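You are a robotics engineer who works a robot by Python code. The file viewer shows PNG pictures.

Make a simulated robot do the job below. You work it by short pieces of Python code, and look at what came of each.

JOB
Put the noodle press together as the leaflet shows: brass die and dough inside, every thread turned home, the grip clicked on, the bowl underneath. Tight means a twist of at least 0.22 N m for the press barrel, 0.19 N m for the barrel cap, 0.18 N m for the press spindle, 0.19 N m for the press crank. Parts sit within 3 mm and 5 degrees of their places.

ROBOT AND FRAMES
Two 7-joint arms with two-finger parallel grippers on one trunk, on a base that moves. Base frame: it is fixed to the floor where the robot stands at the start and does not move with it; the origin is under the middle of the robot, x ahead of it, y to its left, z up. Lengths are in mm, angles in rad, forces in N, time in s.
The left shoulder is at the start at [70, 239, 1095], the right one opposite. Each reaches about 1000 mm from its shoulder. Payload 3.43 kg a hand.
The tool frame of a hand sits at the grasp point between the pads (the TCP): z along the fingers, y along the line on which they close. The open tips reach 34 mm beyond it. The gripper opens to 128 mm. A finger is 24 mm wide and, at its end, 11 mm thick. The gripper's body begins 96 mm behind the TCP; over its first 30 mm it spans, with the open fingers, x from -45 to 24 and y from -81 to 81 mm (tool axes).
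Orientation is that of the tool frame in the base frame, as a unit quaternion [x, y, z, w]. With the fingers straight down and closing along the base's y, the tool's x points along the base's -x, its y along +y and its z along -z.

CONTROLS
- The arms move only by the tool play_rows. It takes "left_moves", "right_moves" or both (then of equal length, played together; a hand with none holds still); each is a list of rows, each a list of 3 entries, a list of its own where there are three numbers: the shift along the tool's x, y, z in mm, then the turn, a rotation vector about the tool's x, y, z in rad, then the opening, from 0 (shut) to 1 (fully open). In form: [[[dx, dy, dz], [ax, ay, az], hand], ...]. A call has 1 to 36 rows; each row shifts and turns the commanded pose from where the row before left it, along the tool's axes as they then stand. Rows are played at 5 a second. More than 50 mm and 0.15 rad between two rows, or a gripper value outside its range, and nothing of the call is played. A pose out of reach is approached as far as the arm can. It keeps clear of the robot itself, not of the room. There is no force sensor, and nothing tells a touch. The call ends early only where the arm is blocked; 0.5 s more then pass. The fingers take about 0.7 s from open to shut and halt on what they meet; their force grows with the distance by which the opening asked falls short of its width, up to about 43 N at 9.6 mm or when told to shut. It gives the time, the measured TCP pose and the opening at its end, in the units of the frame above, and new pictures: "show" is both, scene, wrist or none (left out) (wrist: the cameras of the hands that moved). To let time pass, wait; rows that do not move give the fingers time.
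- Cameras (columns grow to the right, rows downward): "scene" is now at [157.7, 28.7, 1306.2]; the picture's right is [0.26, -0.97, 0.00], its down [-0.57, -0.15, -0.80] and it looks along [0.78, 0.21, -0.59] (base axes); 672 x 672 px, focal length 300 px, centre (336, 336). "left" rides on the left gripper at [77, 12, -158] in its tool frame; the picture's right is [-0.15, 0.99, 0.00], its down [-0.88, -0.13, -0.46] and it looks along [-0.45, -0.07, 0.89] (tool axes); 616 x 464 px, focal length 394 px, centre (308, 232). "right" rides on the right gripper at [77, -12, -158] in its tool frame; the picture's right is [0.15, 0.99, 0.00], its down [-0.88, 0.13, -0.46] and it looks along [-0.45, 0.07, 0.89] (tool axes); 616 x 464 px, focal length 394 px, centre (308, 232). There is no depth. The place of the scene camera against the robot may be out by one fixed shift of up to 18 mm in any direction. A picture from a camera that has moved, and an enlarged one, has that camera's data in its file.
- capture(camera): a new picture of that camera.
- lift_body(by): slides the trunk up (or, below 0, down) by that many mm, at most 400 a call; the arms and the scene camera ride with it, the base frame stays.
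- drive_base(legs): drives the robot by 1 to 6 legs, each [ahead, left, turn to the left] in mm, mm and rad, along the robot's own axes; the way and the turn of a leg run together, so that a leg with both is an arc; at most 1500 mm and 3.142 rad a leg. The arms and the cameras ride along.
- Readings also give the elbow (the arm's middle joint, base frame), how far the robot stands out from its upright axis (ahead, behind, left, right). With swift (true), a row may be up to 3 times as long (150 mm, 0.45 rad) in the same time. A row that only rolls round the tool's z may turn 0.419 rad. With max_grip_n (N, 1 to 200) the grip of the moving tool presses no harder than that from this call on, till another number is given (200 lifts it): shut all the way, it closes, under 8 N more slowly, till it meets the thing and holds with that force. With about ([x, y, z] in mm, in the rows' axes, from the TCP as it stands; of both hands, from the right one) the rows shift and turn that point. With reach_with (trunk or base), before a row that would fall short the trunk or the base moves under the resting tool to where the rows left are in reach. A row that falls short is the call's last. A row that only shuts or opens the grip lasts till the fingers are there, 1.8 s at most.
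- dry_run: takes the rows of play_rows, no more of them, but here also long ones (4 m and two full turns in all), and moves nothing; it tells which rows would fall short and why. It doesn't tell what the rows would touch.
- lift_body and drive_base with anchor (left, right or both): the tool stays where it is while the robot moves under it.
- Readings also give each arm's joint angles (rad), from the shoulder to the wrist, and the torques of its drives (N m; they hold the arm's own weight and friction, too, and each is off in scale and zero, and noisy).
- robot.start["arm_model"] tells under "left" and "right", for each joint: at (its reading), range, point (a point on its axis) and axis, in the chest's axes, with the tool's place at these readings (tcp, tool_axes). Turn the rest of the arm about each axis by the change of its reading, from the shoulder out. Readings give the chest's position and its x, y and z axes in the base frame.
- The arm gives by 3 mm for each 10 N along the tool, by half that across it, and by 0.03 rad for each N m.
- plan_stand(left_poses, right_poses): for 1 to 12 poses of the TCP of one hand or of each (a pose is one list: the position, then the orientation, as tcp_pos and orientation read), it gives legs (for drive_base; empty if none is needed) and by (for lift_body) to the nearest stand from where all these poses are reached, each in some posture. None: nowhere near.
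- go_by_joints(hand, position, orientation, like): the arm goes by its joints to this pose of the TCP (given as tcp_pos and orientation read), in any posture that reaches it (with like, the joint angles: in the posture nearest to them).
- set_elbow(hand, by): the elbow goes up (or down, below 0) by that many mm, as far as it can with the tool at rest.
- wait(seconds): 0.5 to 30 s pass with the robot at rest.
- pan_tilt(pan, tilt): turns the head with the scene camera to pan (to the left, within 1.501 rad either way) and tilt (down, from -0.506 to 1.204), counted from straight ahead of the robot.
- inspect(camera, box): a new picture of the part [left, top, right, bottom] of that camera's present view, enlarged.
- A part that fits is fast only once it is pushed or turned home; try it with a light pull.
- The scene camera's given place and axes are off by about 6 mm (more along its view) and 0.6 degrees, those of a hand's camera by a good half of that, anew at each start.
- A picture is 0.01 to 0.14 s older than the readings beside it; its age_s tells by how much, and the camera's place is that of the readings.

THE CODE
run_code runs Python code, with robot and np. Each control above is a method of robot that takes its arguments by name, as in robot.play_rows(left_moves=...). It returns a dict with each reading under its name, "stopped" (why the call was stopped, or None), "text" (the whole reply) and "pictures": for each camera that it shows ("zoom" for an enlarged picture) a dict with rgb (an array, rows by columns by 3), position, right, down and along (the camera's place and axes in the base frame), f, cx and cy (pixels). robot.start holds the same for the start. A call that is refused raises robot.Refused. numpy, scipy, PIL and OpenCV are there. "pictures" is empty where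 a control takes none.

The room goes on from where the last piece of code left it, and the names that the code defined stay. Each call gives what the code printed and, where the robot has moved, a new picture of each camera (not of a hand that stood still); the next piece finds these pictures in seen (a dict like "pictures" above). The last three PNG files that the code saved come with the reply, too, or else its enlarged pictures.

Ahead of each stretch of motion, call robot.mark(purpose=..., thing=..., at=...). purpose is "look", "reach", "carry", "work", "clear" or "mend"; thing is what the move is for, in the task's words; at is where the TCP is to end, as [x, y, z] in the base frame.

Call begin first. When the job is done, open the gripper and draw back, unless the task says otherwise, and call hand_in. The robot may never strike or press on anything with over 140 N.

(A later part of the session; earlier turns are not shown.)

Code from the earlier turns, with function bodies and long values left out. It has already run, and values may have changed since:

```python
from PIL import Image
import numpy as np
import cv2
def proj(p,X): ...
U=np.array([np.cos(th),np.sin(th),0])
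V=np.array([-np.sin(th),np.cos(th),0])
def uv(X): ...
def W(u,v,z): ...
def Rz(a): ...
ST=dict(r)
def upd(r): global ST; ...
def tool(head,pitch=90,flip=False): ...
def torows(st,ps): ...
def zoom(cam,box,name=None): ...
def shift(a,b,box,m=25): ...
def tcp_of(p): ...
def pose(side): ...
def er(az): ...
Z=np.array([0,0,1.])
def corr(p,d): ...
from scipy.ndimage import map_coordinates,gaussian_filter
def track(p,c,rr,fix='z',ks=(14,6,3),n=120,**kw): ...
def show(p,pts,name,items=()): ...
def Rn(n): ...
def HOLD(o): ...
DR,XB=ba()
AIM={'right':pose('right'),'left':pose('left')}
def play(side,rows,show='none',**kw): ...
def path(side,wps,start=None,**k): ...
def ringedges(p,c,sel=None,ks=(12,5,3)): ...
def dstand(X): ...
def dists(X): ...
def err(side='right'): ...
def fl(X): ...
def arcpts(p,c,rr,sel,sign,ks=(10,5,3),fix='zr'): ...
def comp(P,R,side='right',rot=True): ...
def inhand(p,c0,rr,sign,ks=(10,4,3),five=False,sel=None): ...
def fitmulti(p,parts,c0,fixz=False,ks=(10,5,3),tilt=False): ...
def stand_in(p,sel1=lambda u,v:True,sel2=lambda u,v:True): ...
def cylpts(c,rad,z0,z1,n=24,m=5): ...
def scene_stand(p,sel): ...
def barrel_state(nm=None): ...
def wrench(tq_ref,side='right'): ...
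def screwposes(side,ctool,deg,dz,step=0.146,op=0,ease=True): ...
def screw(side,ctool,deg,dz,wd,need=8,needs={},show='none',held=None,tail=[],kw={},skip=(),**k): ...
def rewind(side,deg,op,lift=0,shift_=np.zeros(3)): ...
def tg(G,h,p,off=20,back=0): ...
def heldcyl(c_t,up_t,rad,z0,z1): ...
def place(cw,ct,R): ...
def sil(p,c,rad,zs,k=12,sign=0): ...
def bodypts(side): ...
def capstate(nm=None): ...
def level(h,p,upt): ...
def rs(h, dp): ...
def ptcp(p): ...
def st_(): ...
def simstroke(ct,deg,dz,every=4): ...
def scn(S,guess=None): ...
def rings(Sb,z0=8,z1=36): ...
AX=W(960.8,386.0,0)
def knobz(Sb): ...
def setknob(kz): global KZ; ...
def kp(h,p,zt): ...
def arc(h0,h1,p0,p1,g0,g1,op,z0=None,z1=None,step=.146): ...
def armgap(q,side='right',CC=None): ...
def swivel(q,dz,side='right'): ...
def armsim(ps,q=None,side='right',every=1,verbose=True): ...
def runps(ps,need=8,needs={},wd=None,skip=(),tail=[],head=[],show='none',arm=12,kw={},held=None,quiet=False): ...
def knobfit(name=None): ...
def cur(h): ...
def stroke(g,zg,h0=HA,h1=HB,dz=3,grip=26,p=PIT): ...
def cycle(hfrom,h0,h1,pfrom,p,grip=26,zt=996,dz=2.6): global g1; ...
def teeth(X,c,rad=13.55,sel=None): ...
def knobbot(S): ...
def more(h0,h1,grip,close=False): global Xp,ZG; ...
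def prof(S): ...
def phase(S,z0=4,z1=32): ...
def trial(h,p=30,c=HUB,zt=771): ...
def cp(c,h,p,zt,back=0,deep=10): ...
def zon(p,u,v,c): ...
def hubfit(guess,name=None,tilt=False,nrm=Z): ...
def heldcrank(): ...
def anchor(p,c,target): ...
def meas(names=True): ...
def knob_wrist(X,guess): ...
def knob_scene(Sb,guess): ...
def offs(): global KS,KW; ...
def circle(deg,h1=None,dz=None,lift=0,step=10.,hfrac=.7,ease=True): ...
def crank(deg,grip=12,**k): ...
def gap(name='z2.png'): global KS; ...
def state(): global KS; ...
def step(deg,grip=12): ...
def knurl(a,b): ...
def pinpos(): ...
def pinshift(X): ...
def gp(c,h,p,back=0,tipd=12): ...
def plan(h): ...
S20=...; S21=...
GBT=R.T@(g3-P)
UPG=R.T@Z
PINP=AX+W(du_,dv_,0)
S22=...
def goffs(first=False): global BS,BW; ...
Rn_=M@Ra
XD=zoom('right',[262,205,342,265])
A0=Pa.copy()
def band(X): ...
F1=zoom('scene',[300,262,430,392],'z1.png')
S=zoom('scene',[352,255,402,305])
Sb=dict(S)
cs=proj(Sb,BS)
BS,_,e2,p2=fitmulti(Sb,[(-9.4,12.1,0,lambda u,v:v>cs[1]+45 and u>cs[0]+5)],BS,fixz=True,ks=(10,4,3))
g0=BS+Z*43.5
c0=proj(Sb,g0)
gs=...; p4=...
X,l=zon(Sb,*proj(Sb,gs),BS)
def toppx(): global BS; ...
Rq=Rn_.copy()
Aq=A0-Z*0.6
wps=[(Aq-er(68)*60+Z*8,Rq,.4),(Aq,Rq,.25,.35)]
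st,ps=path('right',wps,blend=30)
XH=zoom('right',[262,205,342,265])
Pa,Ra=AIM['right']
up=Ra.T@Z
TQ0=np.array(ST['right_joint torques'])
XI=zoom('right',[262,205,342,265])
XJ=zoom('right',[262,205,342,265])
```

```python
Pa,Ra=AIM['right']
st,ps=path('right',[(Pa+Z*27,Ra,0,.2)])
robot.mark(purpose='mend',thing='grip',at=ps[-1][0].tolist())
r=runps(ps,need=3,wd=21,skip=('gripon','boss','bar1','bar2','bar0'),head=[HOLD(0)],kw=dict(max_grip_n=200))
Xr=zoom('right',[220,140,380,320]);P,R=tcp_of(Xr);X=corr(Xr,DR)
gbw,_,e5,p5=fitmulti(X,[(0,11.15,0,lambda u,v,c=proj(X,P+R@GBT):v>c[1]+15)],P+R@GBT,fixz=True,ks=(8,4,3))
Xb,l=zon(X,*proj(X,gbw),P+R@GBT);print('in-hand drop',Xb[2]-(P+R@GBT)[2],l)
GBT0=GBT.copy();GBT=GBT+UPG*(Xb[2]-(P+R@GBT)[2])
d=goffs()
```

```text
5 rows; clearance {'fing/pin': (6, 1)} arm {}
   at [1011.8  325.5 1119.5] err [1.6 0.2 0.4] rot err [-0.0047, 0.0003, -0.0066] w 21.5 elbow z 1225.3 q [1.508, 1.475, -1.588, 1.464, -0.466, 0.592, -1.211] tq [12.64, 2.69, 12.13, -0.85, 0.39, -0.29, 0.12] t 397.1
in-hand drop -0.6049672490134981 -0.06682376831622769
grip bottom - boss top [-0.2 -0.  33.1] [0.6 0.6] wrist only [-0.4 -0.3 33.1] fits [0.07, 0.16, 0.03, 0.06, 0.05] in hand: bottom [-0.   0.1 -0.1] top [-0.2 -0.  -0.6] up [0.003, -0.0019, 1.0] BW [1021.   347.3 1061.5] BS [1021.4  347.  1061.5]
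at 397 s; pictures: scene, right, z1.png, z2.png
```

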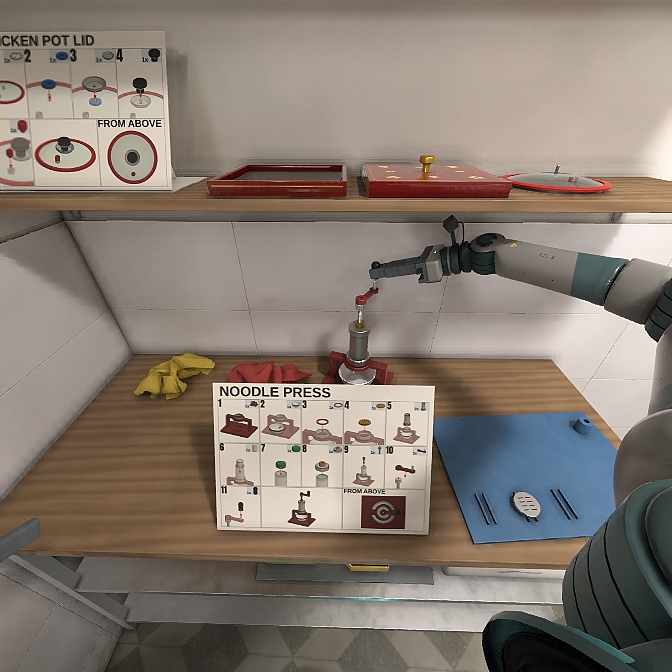

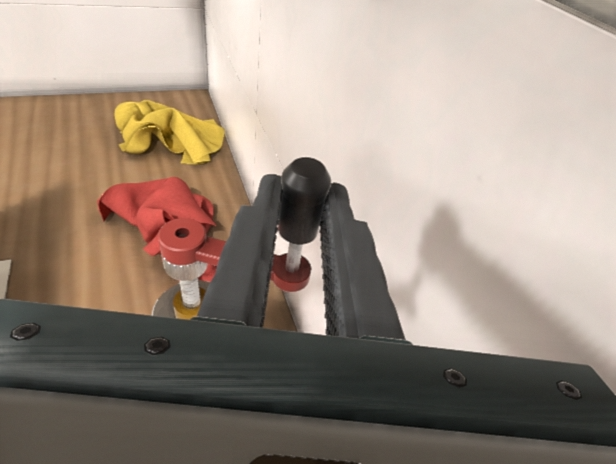

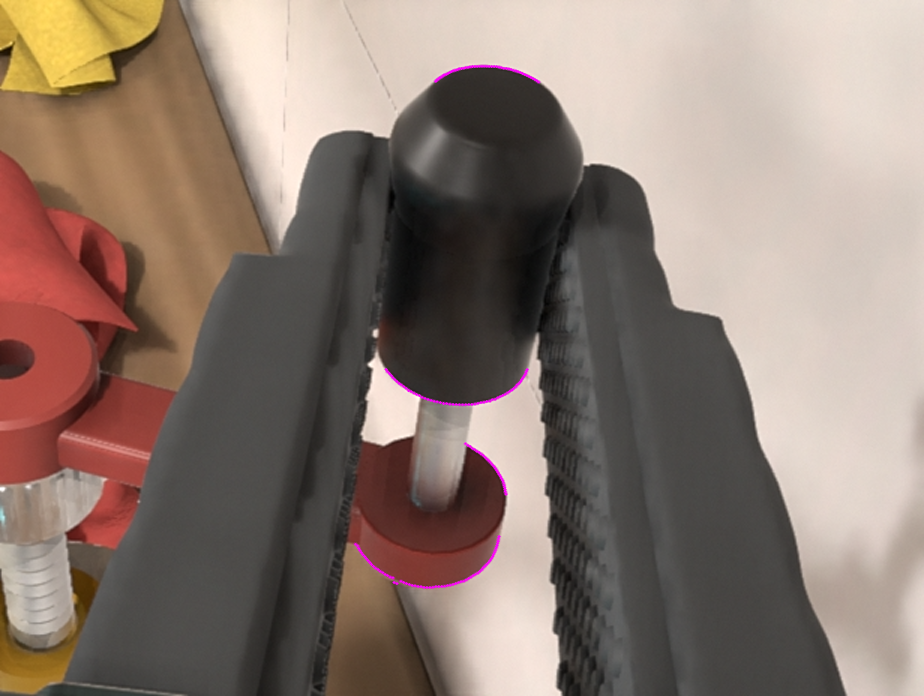

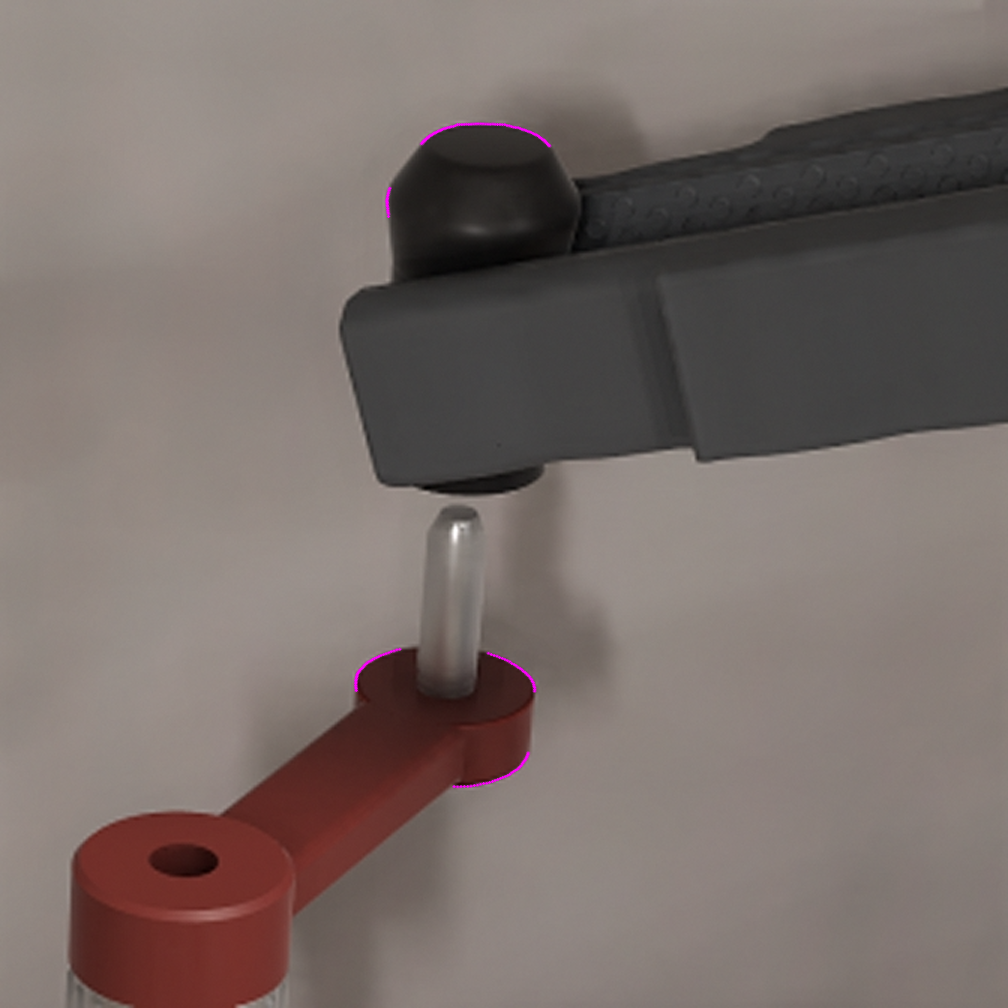

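```python
Pa,Ra=AIM['right'];cb0=Pa+Ra@GBT+W(.2,0,-32.7);R0=Ra.copy()
def pressto(dep,fac=.12):
    """aim dep mm beyond the seat, with the wrist's give taken out"""
    F=max(dep,0)*1.9;Rr=Rn((Z+W(.0004,.00077,0)*F)/np.linalg.norm(Z+W(.0004,.00077,0)*F))@R0
    st,ps=path('right',[(cb0-Z*dep-Rr@GBT,Rr,0,fac)])
    r=play('right',torows(st,ps));P,R=pose('right');X=zoom('right',[262,205,342,265])
    print('dep',dep,'band',band(X),'err',uv(P-AIM['right'][0]),'up',uv(R@UPG).round(4).tolist(),'w',ST['right_width'],end=' ');wrench(TQ0);return X
robot.mark(purpose='work',thing='grip',at=(cb0-R0@GBT).tolist())
TQ0=np.array(ST['right_joint torques'])
XS=[pressto(0,.13)]
if band(XS[0])[2]<40:
    for dep in(3,8,15): XS.append(pressto(dep,.07))
Image.fromarray(np.vstack([np.hstack([x['rgb'][200:,100:480] for x in XS])])).save('z3.png');toppx();
```

```text
dep 0 band (306, 324, 18) err [ 1.6 -0.2  1.6] up [0.0018, -0.0051, 1.0] w 21.5    hand exerts F [-1.5 -2.  -2.1] M [0.42, -0.18, 0.06]
dep 3 band (307, 319, 12) err [ 2.6 -0.3  3.2] up [-0.0034, -0.0025, 1.0] w 21.5    hand exerts F [-1.1  0.2 -9.4] M [0.57, -0.41, -0.09]
dep 8 band (307, 319, 12) err [ 2.  -1.   7.7] up [-0.0018, -0.0042, 1.0] w 21.5    hand exerts F [ -2.6  -1.3 -17. ] M [0.06, -0.18, -0.35]
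dep 15 band (307, 319, 12) err [ 2.5 -0.3 13.2] up [-0.0043, -0.0075, 1.0] w 21.5    hand exerts F [ -5.9  -1.2 -28.2] M [0.03, -0.22, -0.09]
grip top over boss 43.56 px 282.6 BS [1021.3  346.8 1061.5]
at 402 s; pictures: scene, right, z3.png
```

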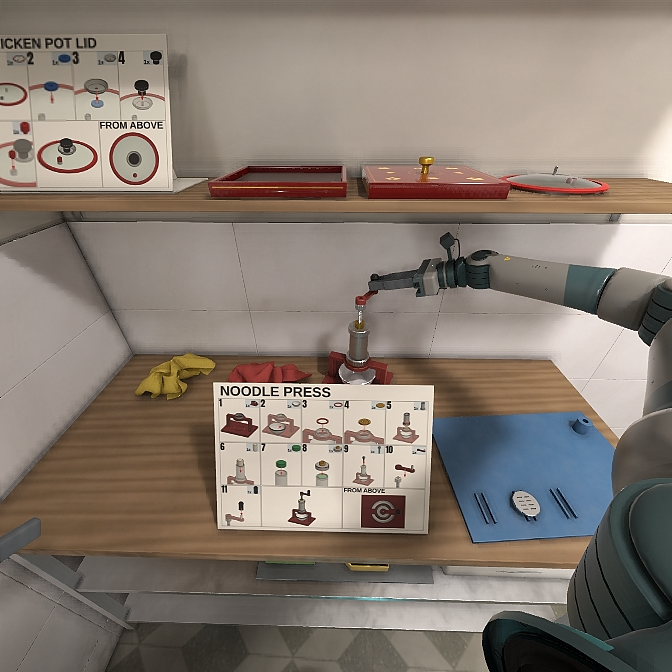

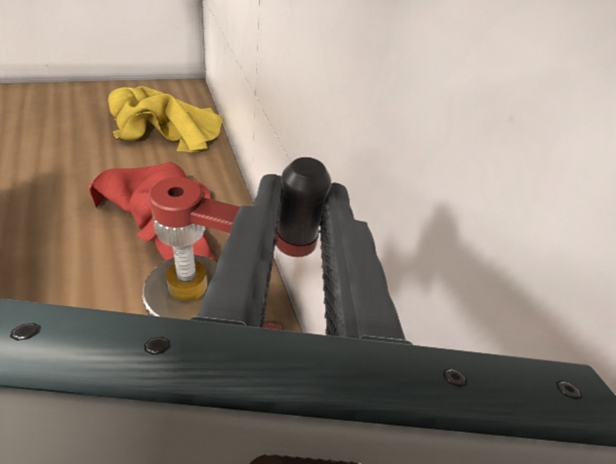

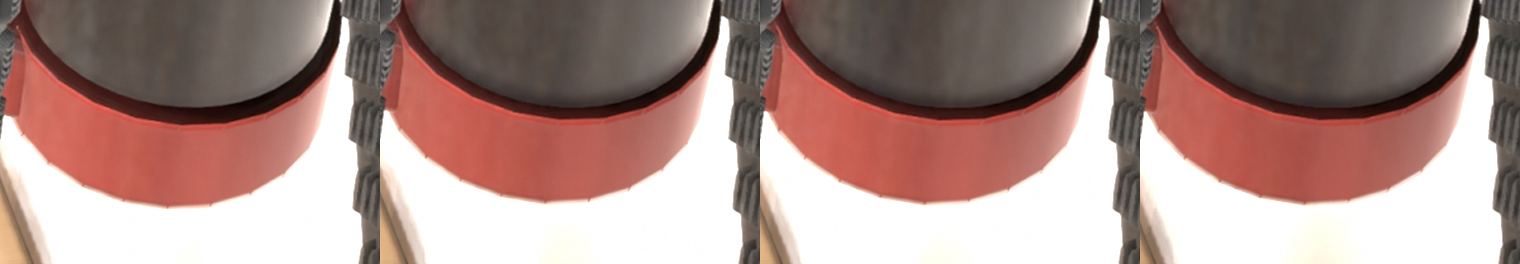

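```python
robot.mark(purpose='clear',thing='grip',at=(cb0-R0@GBT).tolist())
X1_=pressto(1.2,.12)
r=play('right',[HOLD(.25)]);XK=zoom('right',[262,205,342,265]);print(band(XK),ST['right_width'],uv(err()));toppx()
r=upd(robot.wait(seconds=1.5));XL=zoom('right',[262,205,342,265]);print(band(XL));toppx()
Image.fromarray(np.hstack([x['rgb'][200:,100:480] for x in(X1_,XK,XL)])).save('z3.png')
```

```text
dep 1.2 band (306, 318, 12) err [1.5 0.2 2.4] up [-0.0039, -0.0043, 1.0] w 21.4    hand exerts F [-3.6 -2.5 -3.9] M [0.21, -0.12, -0.32]
(285, 296, 11) 32.0 [1.3 0.4 0.6]
grip top over boss 43.52 px 284.2 BS [1021.5  346.9 1061.5]
(285, 296, 11)
grip top over boss 43.52 px 284.1 BS [1021.5  346.9 1061.5]
at 406 s; pictures: scene, right, z3.png
```

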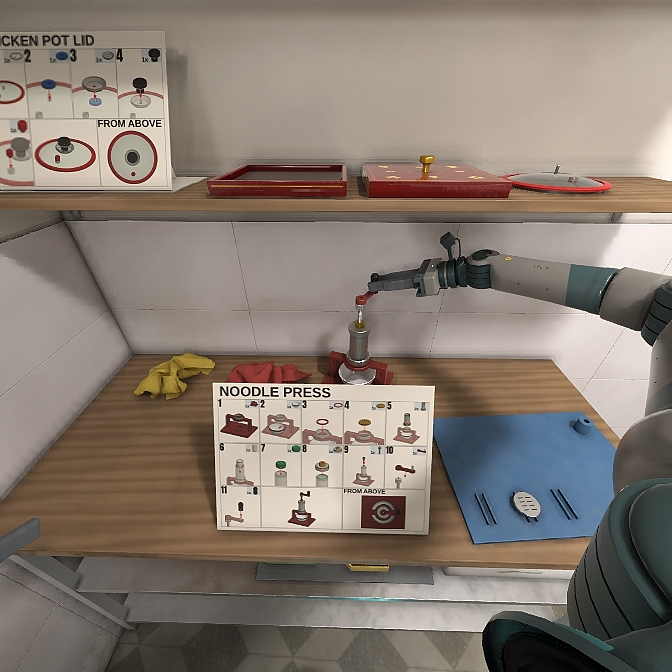

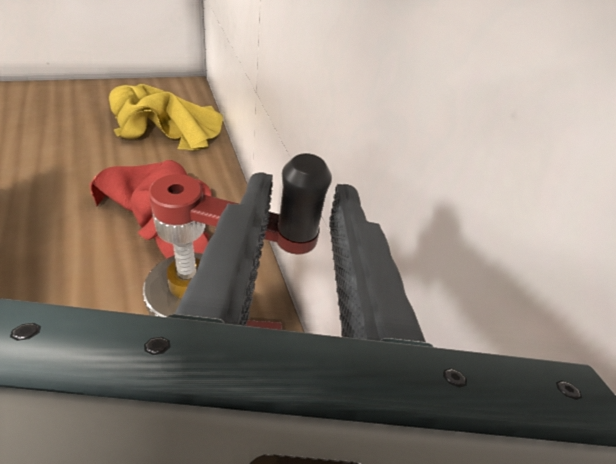

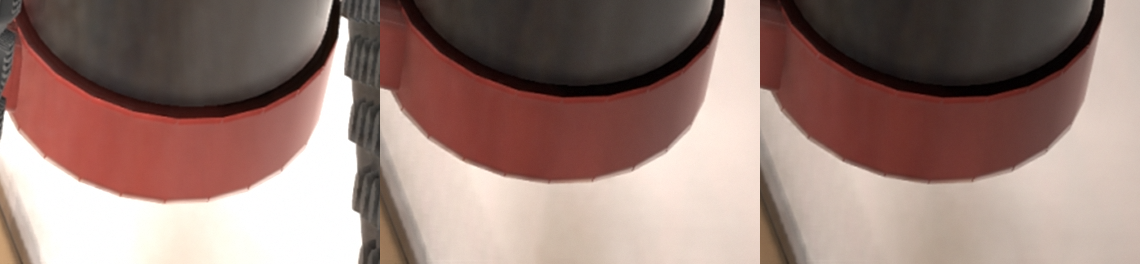

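```python
Pa,Ra=AIM['right'];up=Ra.T@Z;TQ0=np.array(ST['right_joint torques'])
robot.mark(purpose='work',thing='grip',at=(Pa+Z*2).tolist())
r=play('right',[HOLD(0),HOLD(0),[(up*1).tolist(),[0,0,0],0],[(up*1).tolist(),[0,0,0],0]],max_grip_n=1.5)
XM=zoom('right',[262,205,342,265]);print('w',ST['right_width'],band(XM),uv(err()));wrench(TQ0)
Image.fromarray(np.hstack([x['rgb'] for x in(XL,XM)])).save('z3.png');toppx();
```

```text
w 21.1 (283, 295, 12) [ 0.7 -1.3 -1.7]
   hand exerts F [-0.  -1.2  1.1] M [-0.02, -0.02, -0.1]
grip top over boss 43.57 px 284.4 BS [1021.6  347.1 1061.5]
at 407 s; pictures: scene, right, z3.png
```

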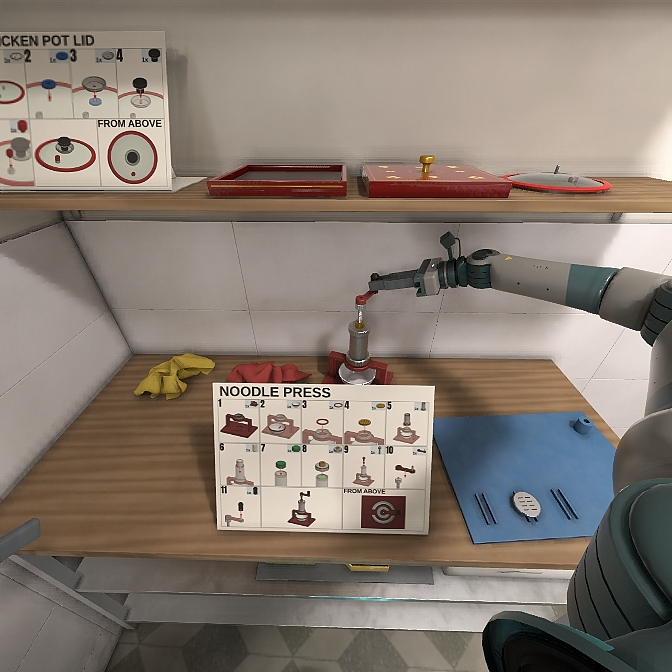

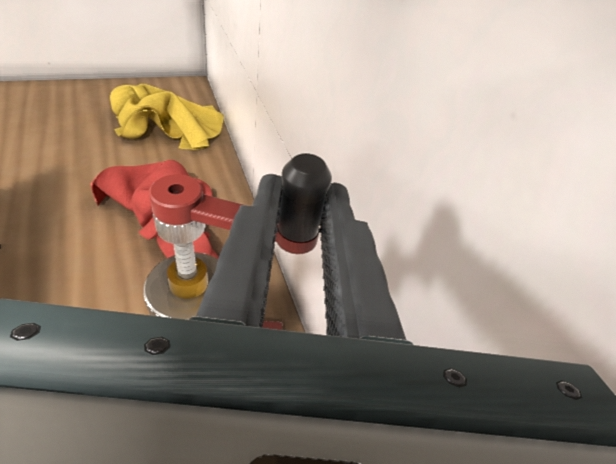

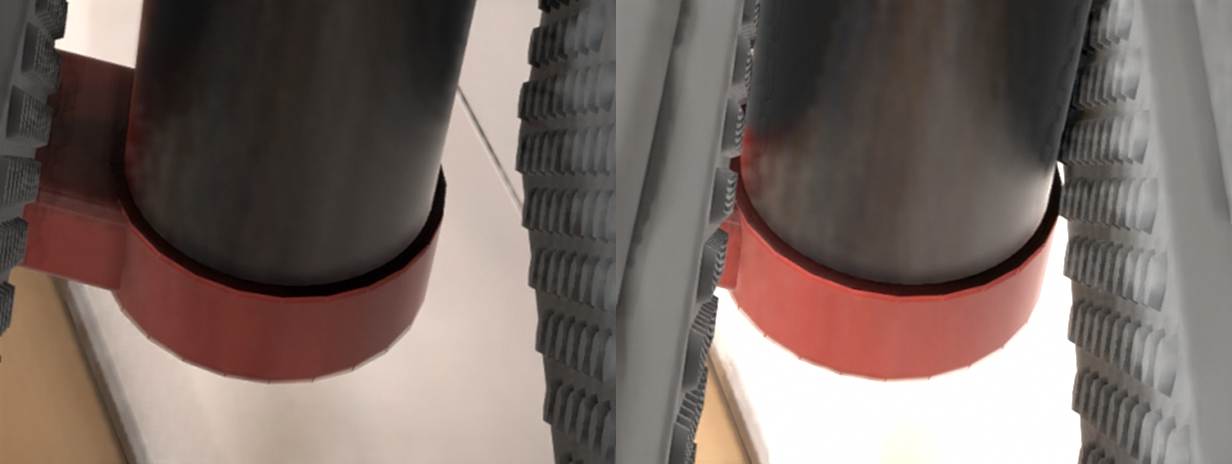

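```python
robot.mark(purpose='clear',thing='grip',at=W(885,170,1050).tolist())
r=play('right',[HOLD(.33)],max_grip_n=200)
XN=zoom('right',[262,205,342,265]);print(band(XN));Sb,pp=toppx()
if band(XN)[2]<=14:
    Pa,Ra=AIM['right']
    wps=[(Pa-er(68)*60+Z*10,Ra,.4,.7),(W(885,170,1050),tool(62,32,True),1.0)]
    st,ps=path('right',wps,blend=30)
    r=runps(ps,need=6,needs={'fing/boss':1,'fing/bar2':1,'fing/bar1':1})
    Sb,pp=toppx();show(Sb,pp,'z2.png')
    F1=zoom('scene',[300,262,430,392],'z1.png');F2=corr(zoom('right',[180,110,360,265],'z3.png'),DR);F3=zoom('scene',[325,340,395,395])
```

```text
(291, 303, 12)
grip top over boss 43.52 px 284.3 BS [1021.5  347.1 1061.5]
7 rows; clearance {'fing/bar2': (5, 1), 'fing/bar1': (5, 1), 'fing/gripon': (9, 1), 'fing/boss': (10, 1), 'fing/bar0': (10, 1), 'fing/pin': (17, 1)} arm {}
   at [ 884.5  169.8 1048.5] err [-0.5 -0.2 -1.5] rot err [-0.0001, -0.0052, -0.0046] w 127.5 elbow z 1250.6 q [1.34, 1.888, -1.571, 1.805, -0.667, 0.578, -1.096] tq [0.9, 6.58, 10.82, -0.41, 0.4, -0.23, 0.13] t 409.9
grip top over boss 43.49 px 284.6 BS [1021.5  346.9 1061.5]
at 410 s; pictures: scene, right, z2.png, z1.png, z3.png
```

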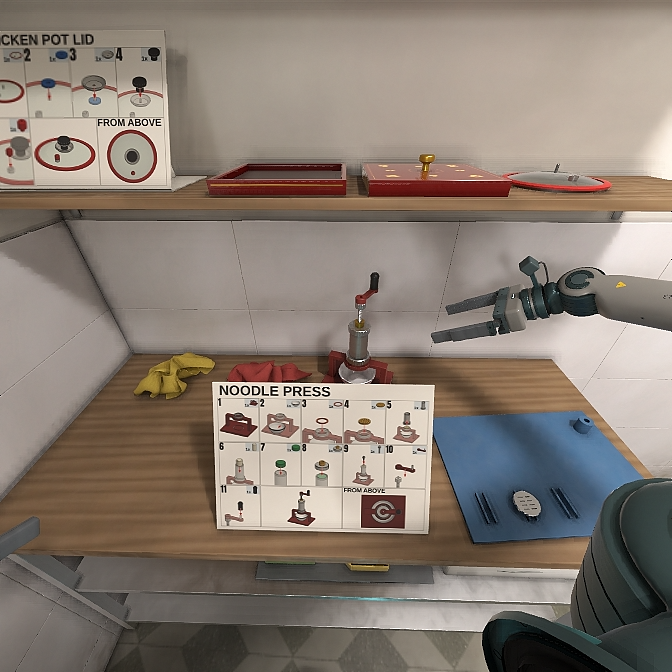

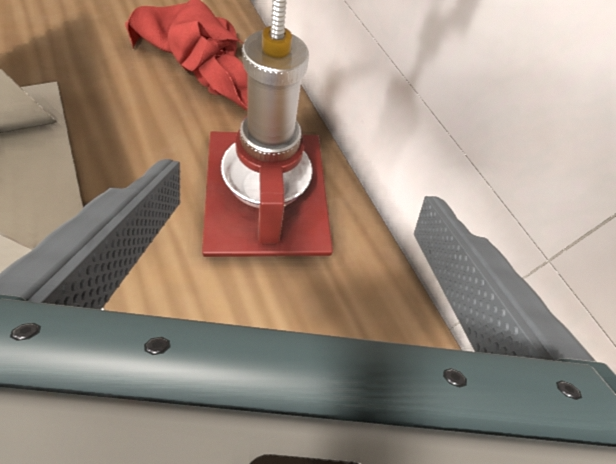

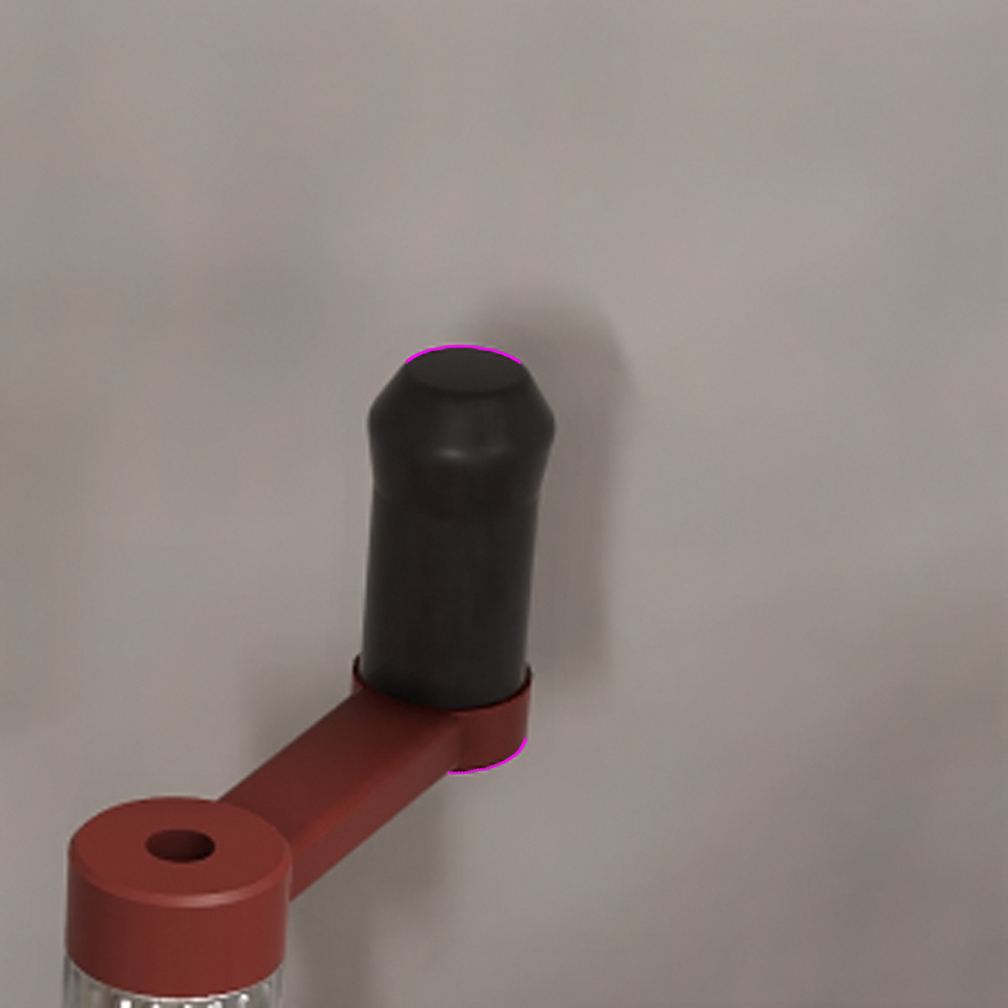

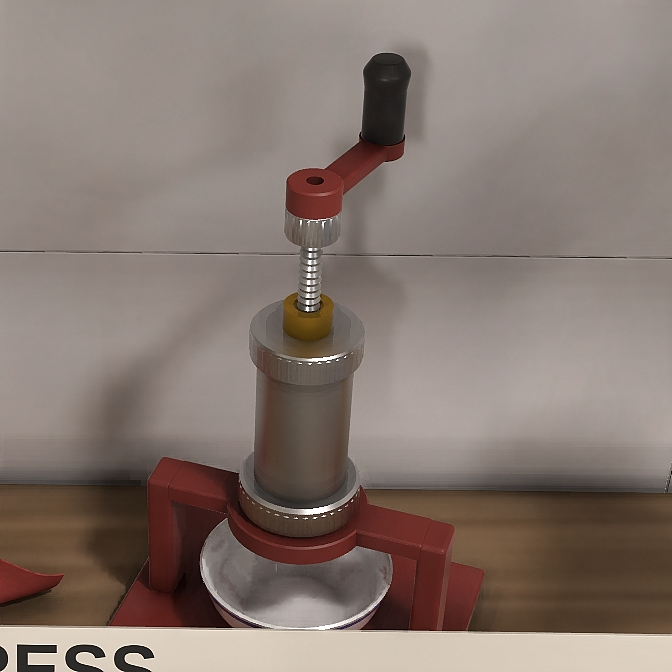

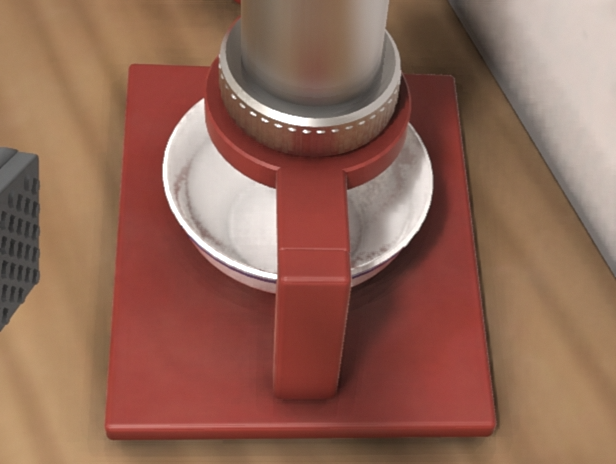

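```python
def lat(p,c1,c2):
    vw=c1-p['position'];vw[2]=0;vw/=np.linalg.norm(vw);sd=np.cross(vw,Z);return float((c1-c2)@sd),sd,float((c1-c2)@vw)
# wrist
bw,rb,e1,p1=track(F2,W(960,386,816),56.1,ks=(14,6,3),sel=lambda u,v:v>125 and not 265<u<362,sign=-1,n=200)
nw,rn,e2,p2=track(F2,W(960.8,386,879),33.5,ks=(14,6,3),sel=lambda u,v:v>45,n=200)
rw,rr,e3,p3=track(F2,W(960.8,386,845),39.85,ks=(10,5,3),sel=lambda u,v:v>125 and not 268<u<355,sign=1,n=200)
print('wrist bowl',uv(bw),rb,'nut',uv(nw),rn,'ring',uv(rw),rr,np.round([e1,e2,e3],2).tolist());a1,s1,_=lat(F2,bw,rw);print(lat(F2,bw,rw),lat(F2,bw,nw))
show(F2,np.vstack([p1,p2,p3]),'z1.png')
Sb=dict(F3);Sb['position']=F3['position']+W(.5,10,-4.2);cb_=proj(Sb,W(960,386,816))
bs_,rb2,e1,p1=track(Sb,W(960,386,816),56.5,ks=(14,6,3),sel=lambda u,v:(u<185 and 290<v<430) or (u>450 and 365<v<440),n=240)
rs_,rr2,e3,p3=track(Sb,W(960.8,386,845),40,ks=(14,5,3),sel=lambda u,v:v>295 and u<415,sign=1,n=200)
print('scene bowl',uv(bs_),rb2,'ring',uv(rs_),rr2,np.round([e1,e3],2).tolist());a2,s2,_=lat(Sb,bs_,rs_);print(lat(Sb,bs_,rs_))
off=np.linalg.solve(np.array([s1[:2],s2[:2]]),[a1,a2]);print('bowl offset',uv(np.r_[off,0]),np.linalg.norm(off))
show(Sb,np.vstack([p1,p3]),'z2.png')
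S=zoom('scene',[340,275,385,320]);print('hub',shift(S20,S,(225,300,385,520),m=40),'boss',shift(S20,S,(500,235,570,280),m=40))
```

```text
wrist bowl [961.5 386.7 816. ] 56.62824028017843 nut [964.5 390.1 879. ] 31.964898804203436 ring [964.8 390.6 845. ] 40.50883387881966 [0.07, 0.04, 0.03]
(-1.4657813151578252, array([ 1. , -0.2,  0. ]), -4.966350753714486) (-1.4108353829434253, array([ 1. , -0.2,  0. ]), -4.353913045521023)
scene bowl [955.7 384.8 816. ] 56.73838296952911 ring [962.9 385.  845. ] 40.705760966162096 [0.04, 0.04]
(0.6940525739728431, array([ 0.1, -1. ,  0. ]), -7.143968052238587)
bowl offset [-1.8 -0.6  0. ] 1.9314699655979353
hub (5.92, -5.26, 0.99) boss (3.96, -6.1, 0.99)
at 410 s; pictures: z1.png, z2.png
```

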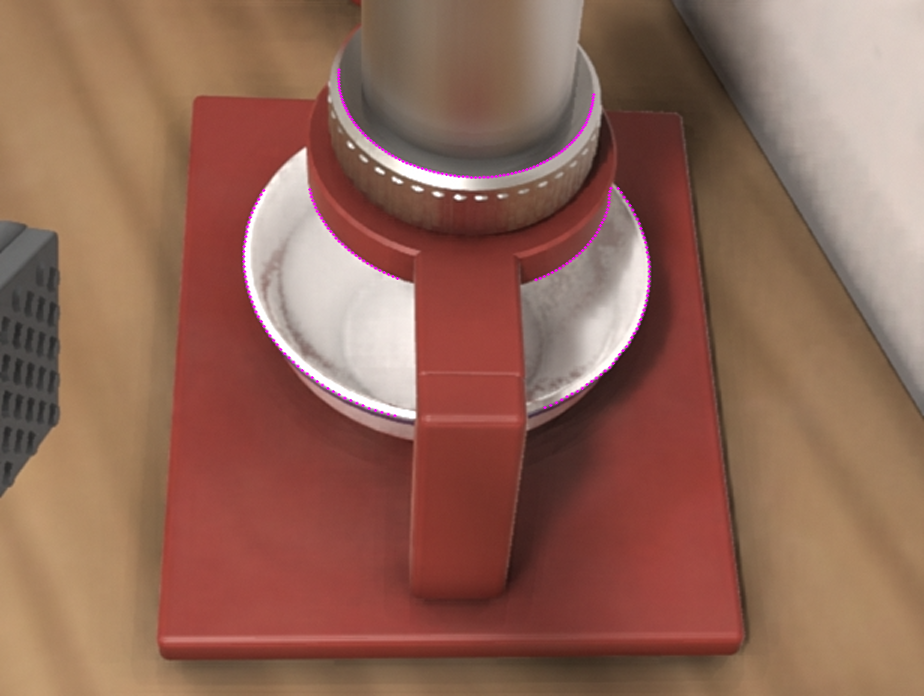

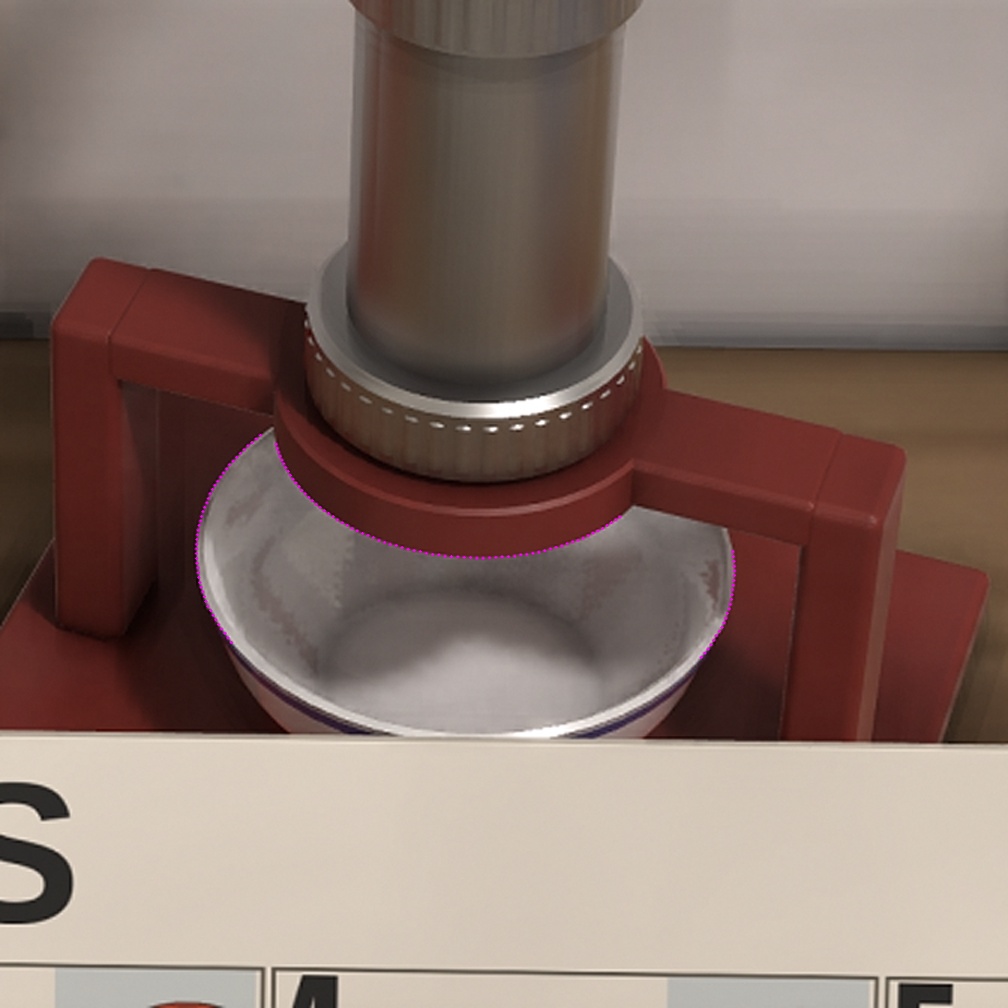

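```python
def crankaz(S):
    Sb=dict(S);Sb['position']=S['position']+W(.5,10,-4.2)
    h,_,e,ph=track(Sb,AX+Z*1066.3,4.45,fix='zr',ks=(22,6,3))
    g=PINP+Z*1052.1+(h-AX-Z*1066.3);cs=proj(Sb,g)
    b,_,e2,pb=fitmulti(Sb,[(0,12.1,0,lambda u,v:v>cs[1]+4 and u>cs[0]+12)],g,fixz=True,ks=(12,4,3))
    so,sd=sil(Sb,b,12.1,[1054,1055.5,1057,1058.5],k=6);edge=(so[:,0]+so[:,1]).mean()
    d=b-h;print('boss-hub',uv(d).round(2).tolist(),'right edge v %.2f'%((b+sd*edge-h)@V),'hub',uv(h).round(2).tolist(),round(e,3),round(e2,3))
for S_ in(S20,S22,S,zoom('scene',[352,255,402,305])): crankaz(S_)
```

```text
boss-hub [59.76, -38.91, -14.2] right edge v -51.05 hub [961.62, 385.55, 1066.3] 0.022 0.039
boss-hub [59.8, -38.91, -14.2] right edge v -51.08 hub [961.44, 385.53, 1066.3] 0.052 0.037
boss-hub [59.98, -38.58, -14.2] right edge v -50.73 hub [961.43, 385.55, 1066.3] 0.038 0.003
boss-hub [60.0, -38.57, -14.2] right edge v -50.74 hub [961.41, 385.56, 1066.3] 0.045 0.003
at 410 s; pictures: 949_zoom.png
```

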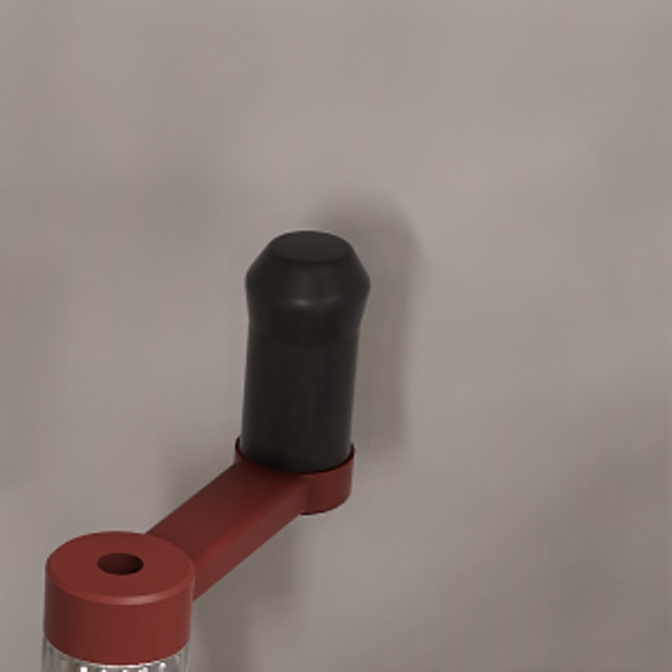

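```python
def unwrap(S,c,rad,zs,a0=-60,a1=60):
    vw=c-S['position'];az=np.degrees(np.arctan2(-vw@V,-vw@U)) if False else 177.
    a=np.arange(a0,a1,.1);g=S['rgb'].astype(float).mean(2)
    return a,np.mean([map_coordinates(g,(proj(S,np.array([np.r_[(c+er(az+x)*rad)[:2],z] for x in a]))-.5).T[::-1],order=3) for z in zs],0)
def xc(a,b,n=60):
    a=a-gaussian_filter(a,50);b=b-gaussian_filter(b,50);w=np.hanning(len(a)-2*n);cs=np.array([(w*a[n:-n]*b[n+k:len(b)-n+k]).sum()/np.sqrt((w*a[n:-n]**2).sum()*(w*b[n+k:len(b)-n+k]**2).sum()) for k in range(-n+1,n)]);i=cs.argmax();return round((i-n+1)*.1,2),round(float(cs[i]),2)
def anch(S):
    Sb=dict(S);Sb['position']=S['position']+W(.5,10,-4.2);h,_,e,ph=track(Sb,AX+Z*1066.3,4.45,fix='zr',ks=(22,6,3));Sb['position']=Sb['position']+(AX+Z*1066.3-h);return Sb
A_,B_=anch(S20),anch(S)
for zs in(np.arange(1047.5,1050.5,.3),np.arange(1042,1047,.3),np.arange(1036,1041,.3)):
    print('knob',zs[0],xc(unwrap(A_,AX,14,zs)[1],unwrap(B_,AX,14,zs)[1]))
F4=zoom('scene',[305,280,415,390]);A2_,B2_=anch(S21),anch(F4)
for nm,rad,zz in(('cap',30.6,np.arange(962,979,4)),('nut',34.4,np.arange(866,882,4))):
    for z in zz: print(nm,z,xc(unwrap(A2_,AX,rad,np.arange(z,z+4,.5))[1],unwrap(B2_,AX,rad,np.arange(z,z+4,.5))[1],40))
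for nm,bx in(('hub',(305,92,372,150)),('ring',(238,480,400,560)),('left leg',(140,430,200,500)),('right leg',(445,500,510,560))): print(nm,shift(S21,F4,bx,m=15))
Image.fromarray(np.hstack([cv2.resize(x['rgb'][400:560,190:420],None,fx=2.5,fy=2.5,interpolation=cv2.INTER_CUBIC) for x in(S20,S)])).save('z1.png')
```

```text
knob 1047.5 (np.float64(0.3), 0.97)
knob 1042.0 (np.float64(0.4), 0.94)
knob 1036.0 (np.float64(0.2), 0.95)
cap 962 (np.float64(1.3), 0.84)
cap 966 (np.float64(1.3), 0.62)
cap 970 (np.float64(1.4), 0.91)
cap 974 (np.float64(2.5), 0.71)
cap 978 (np.float64(1.4), 0.96)
nut 866 (np.float64(1.2), 0.96)
nut 870 (np.float64(0.0), 0.9)
nut 874 (np.float64(-0.3), 0.56)
nut 878 (np.float64(1.5), 0.8)
hub (2.22, -2.22, 0.97)
ring (1.67, -1.19, 0.97)
left leg (1.17, -1.64, 0.98)
right leg (2.23, -1.08, 0.98)
at 410 s; pictures: z1.png
```

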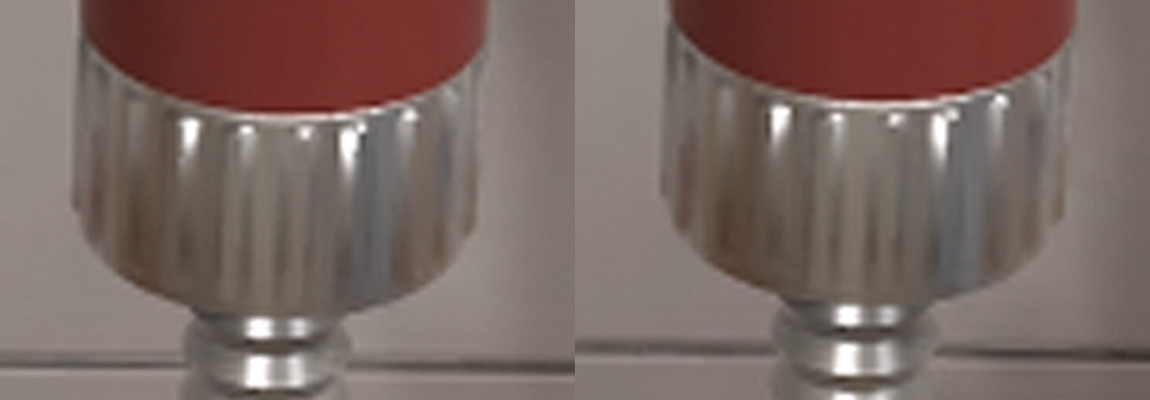

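Request:
hand_in()

```text
Handed in.
```

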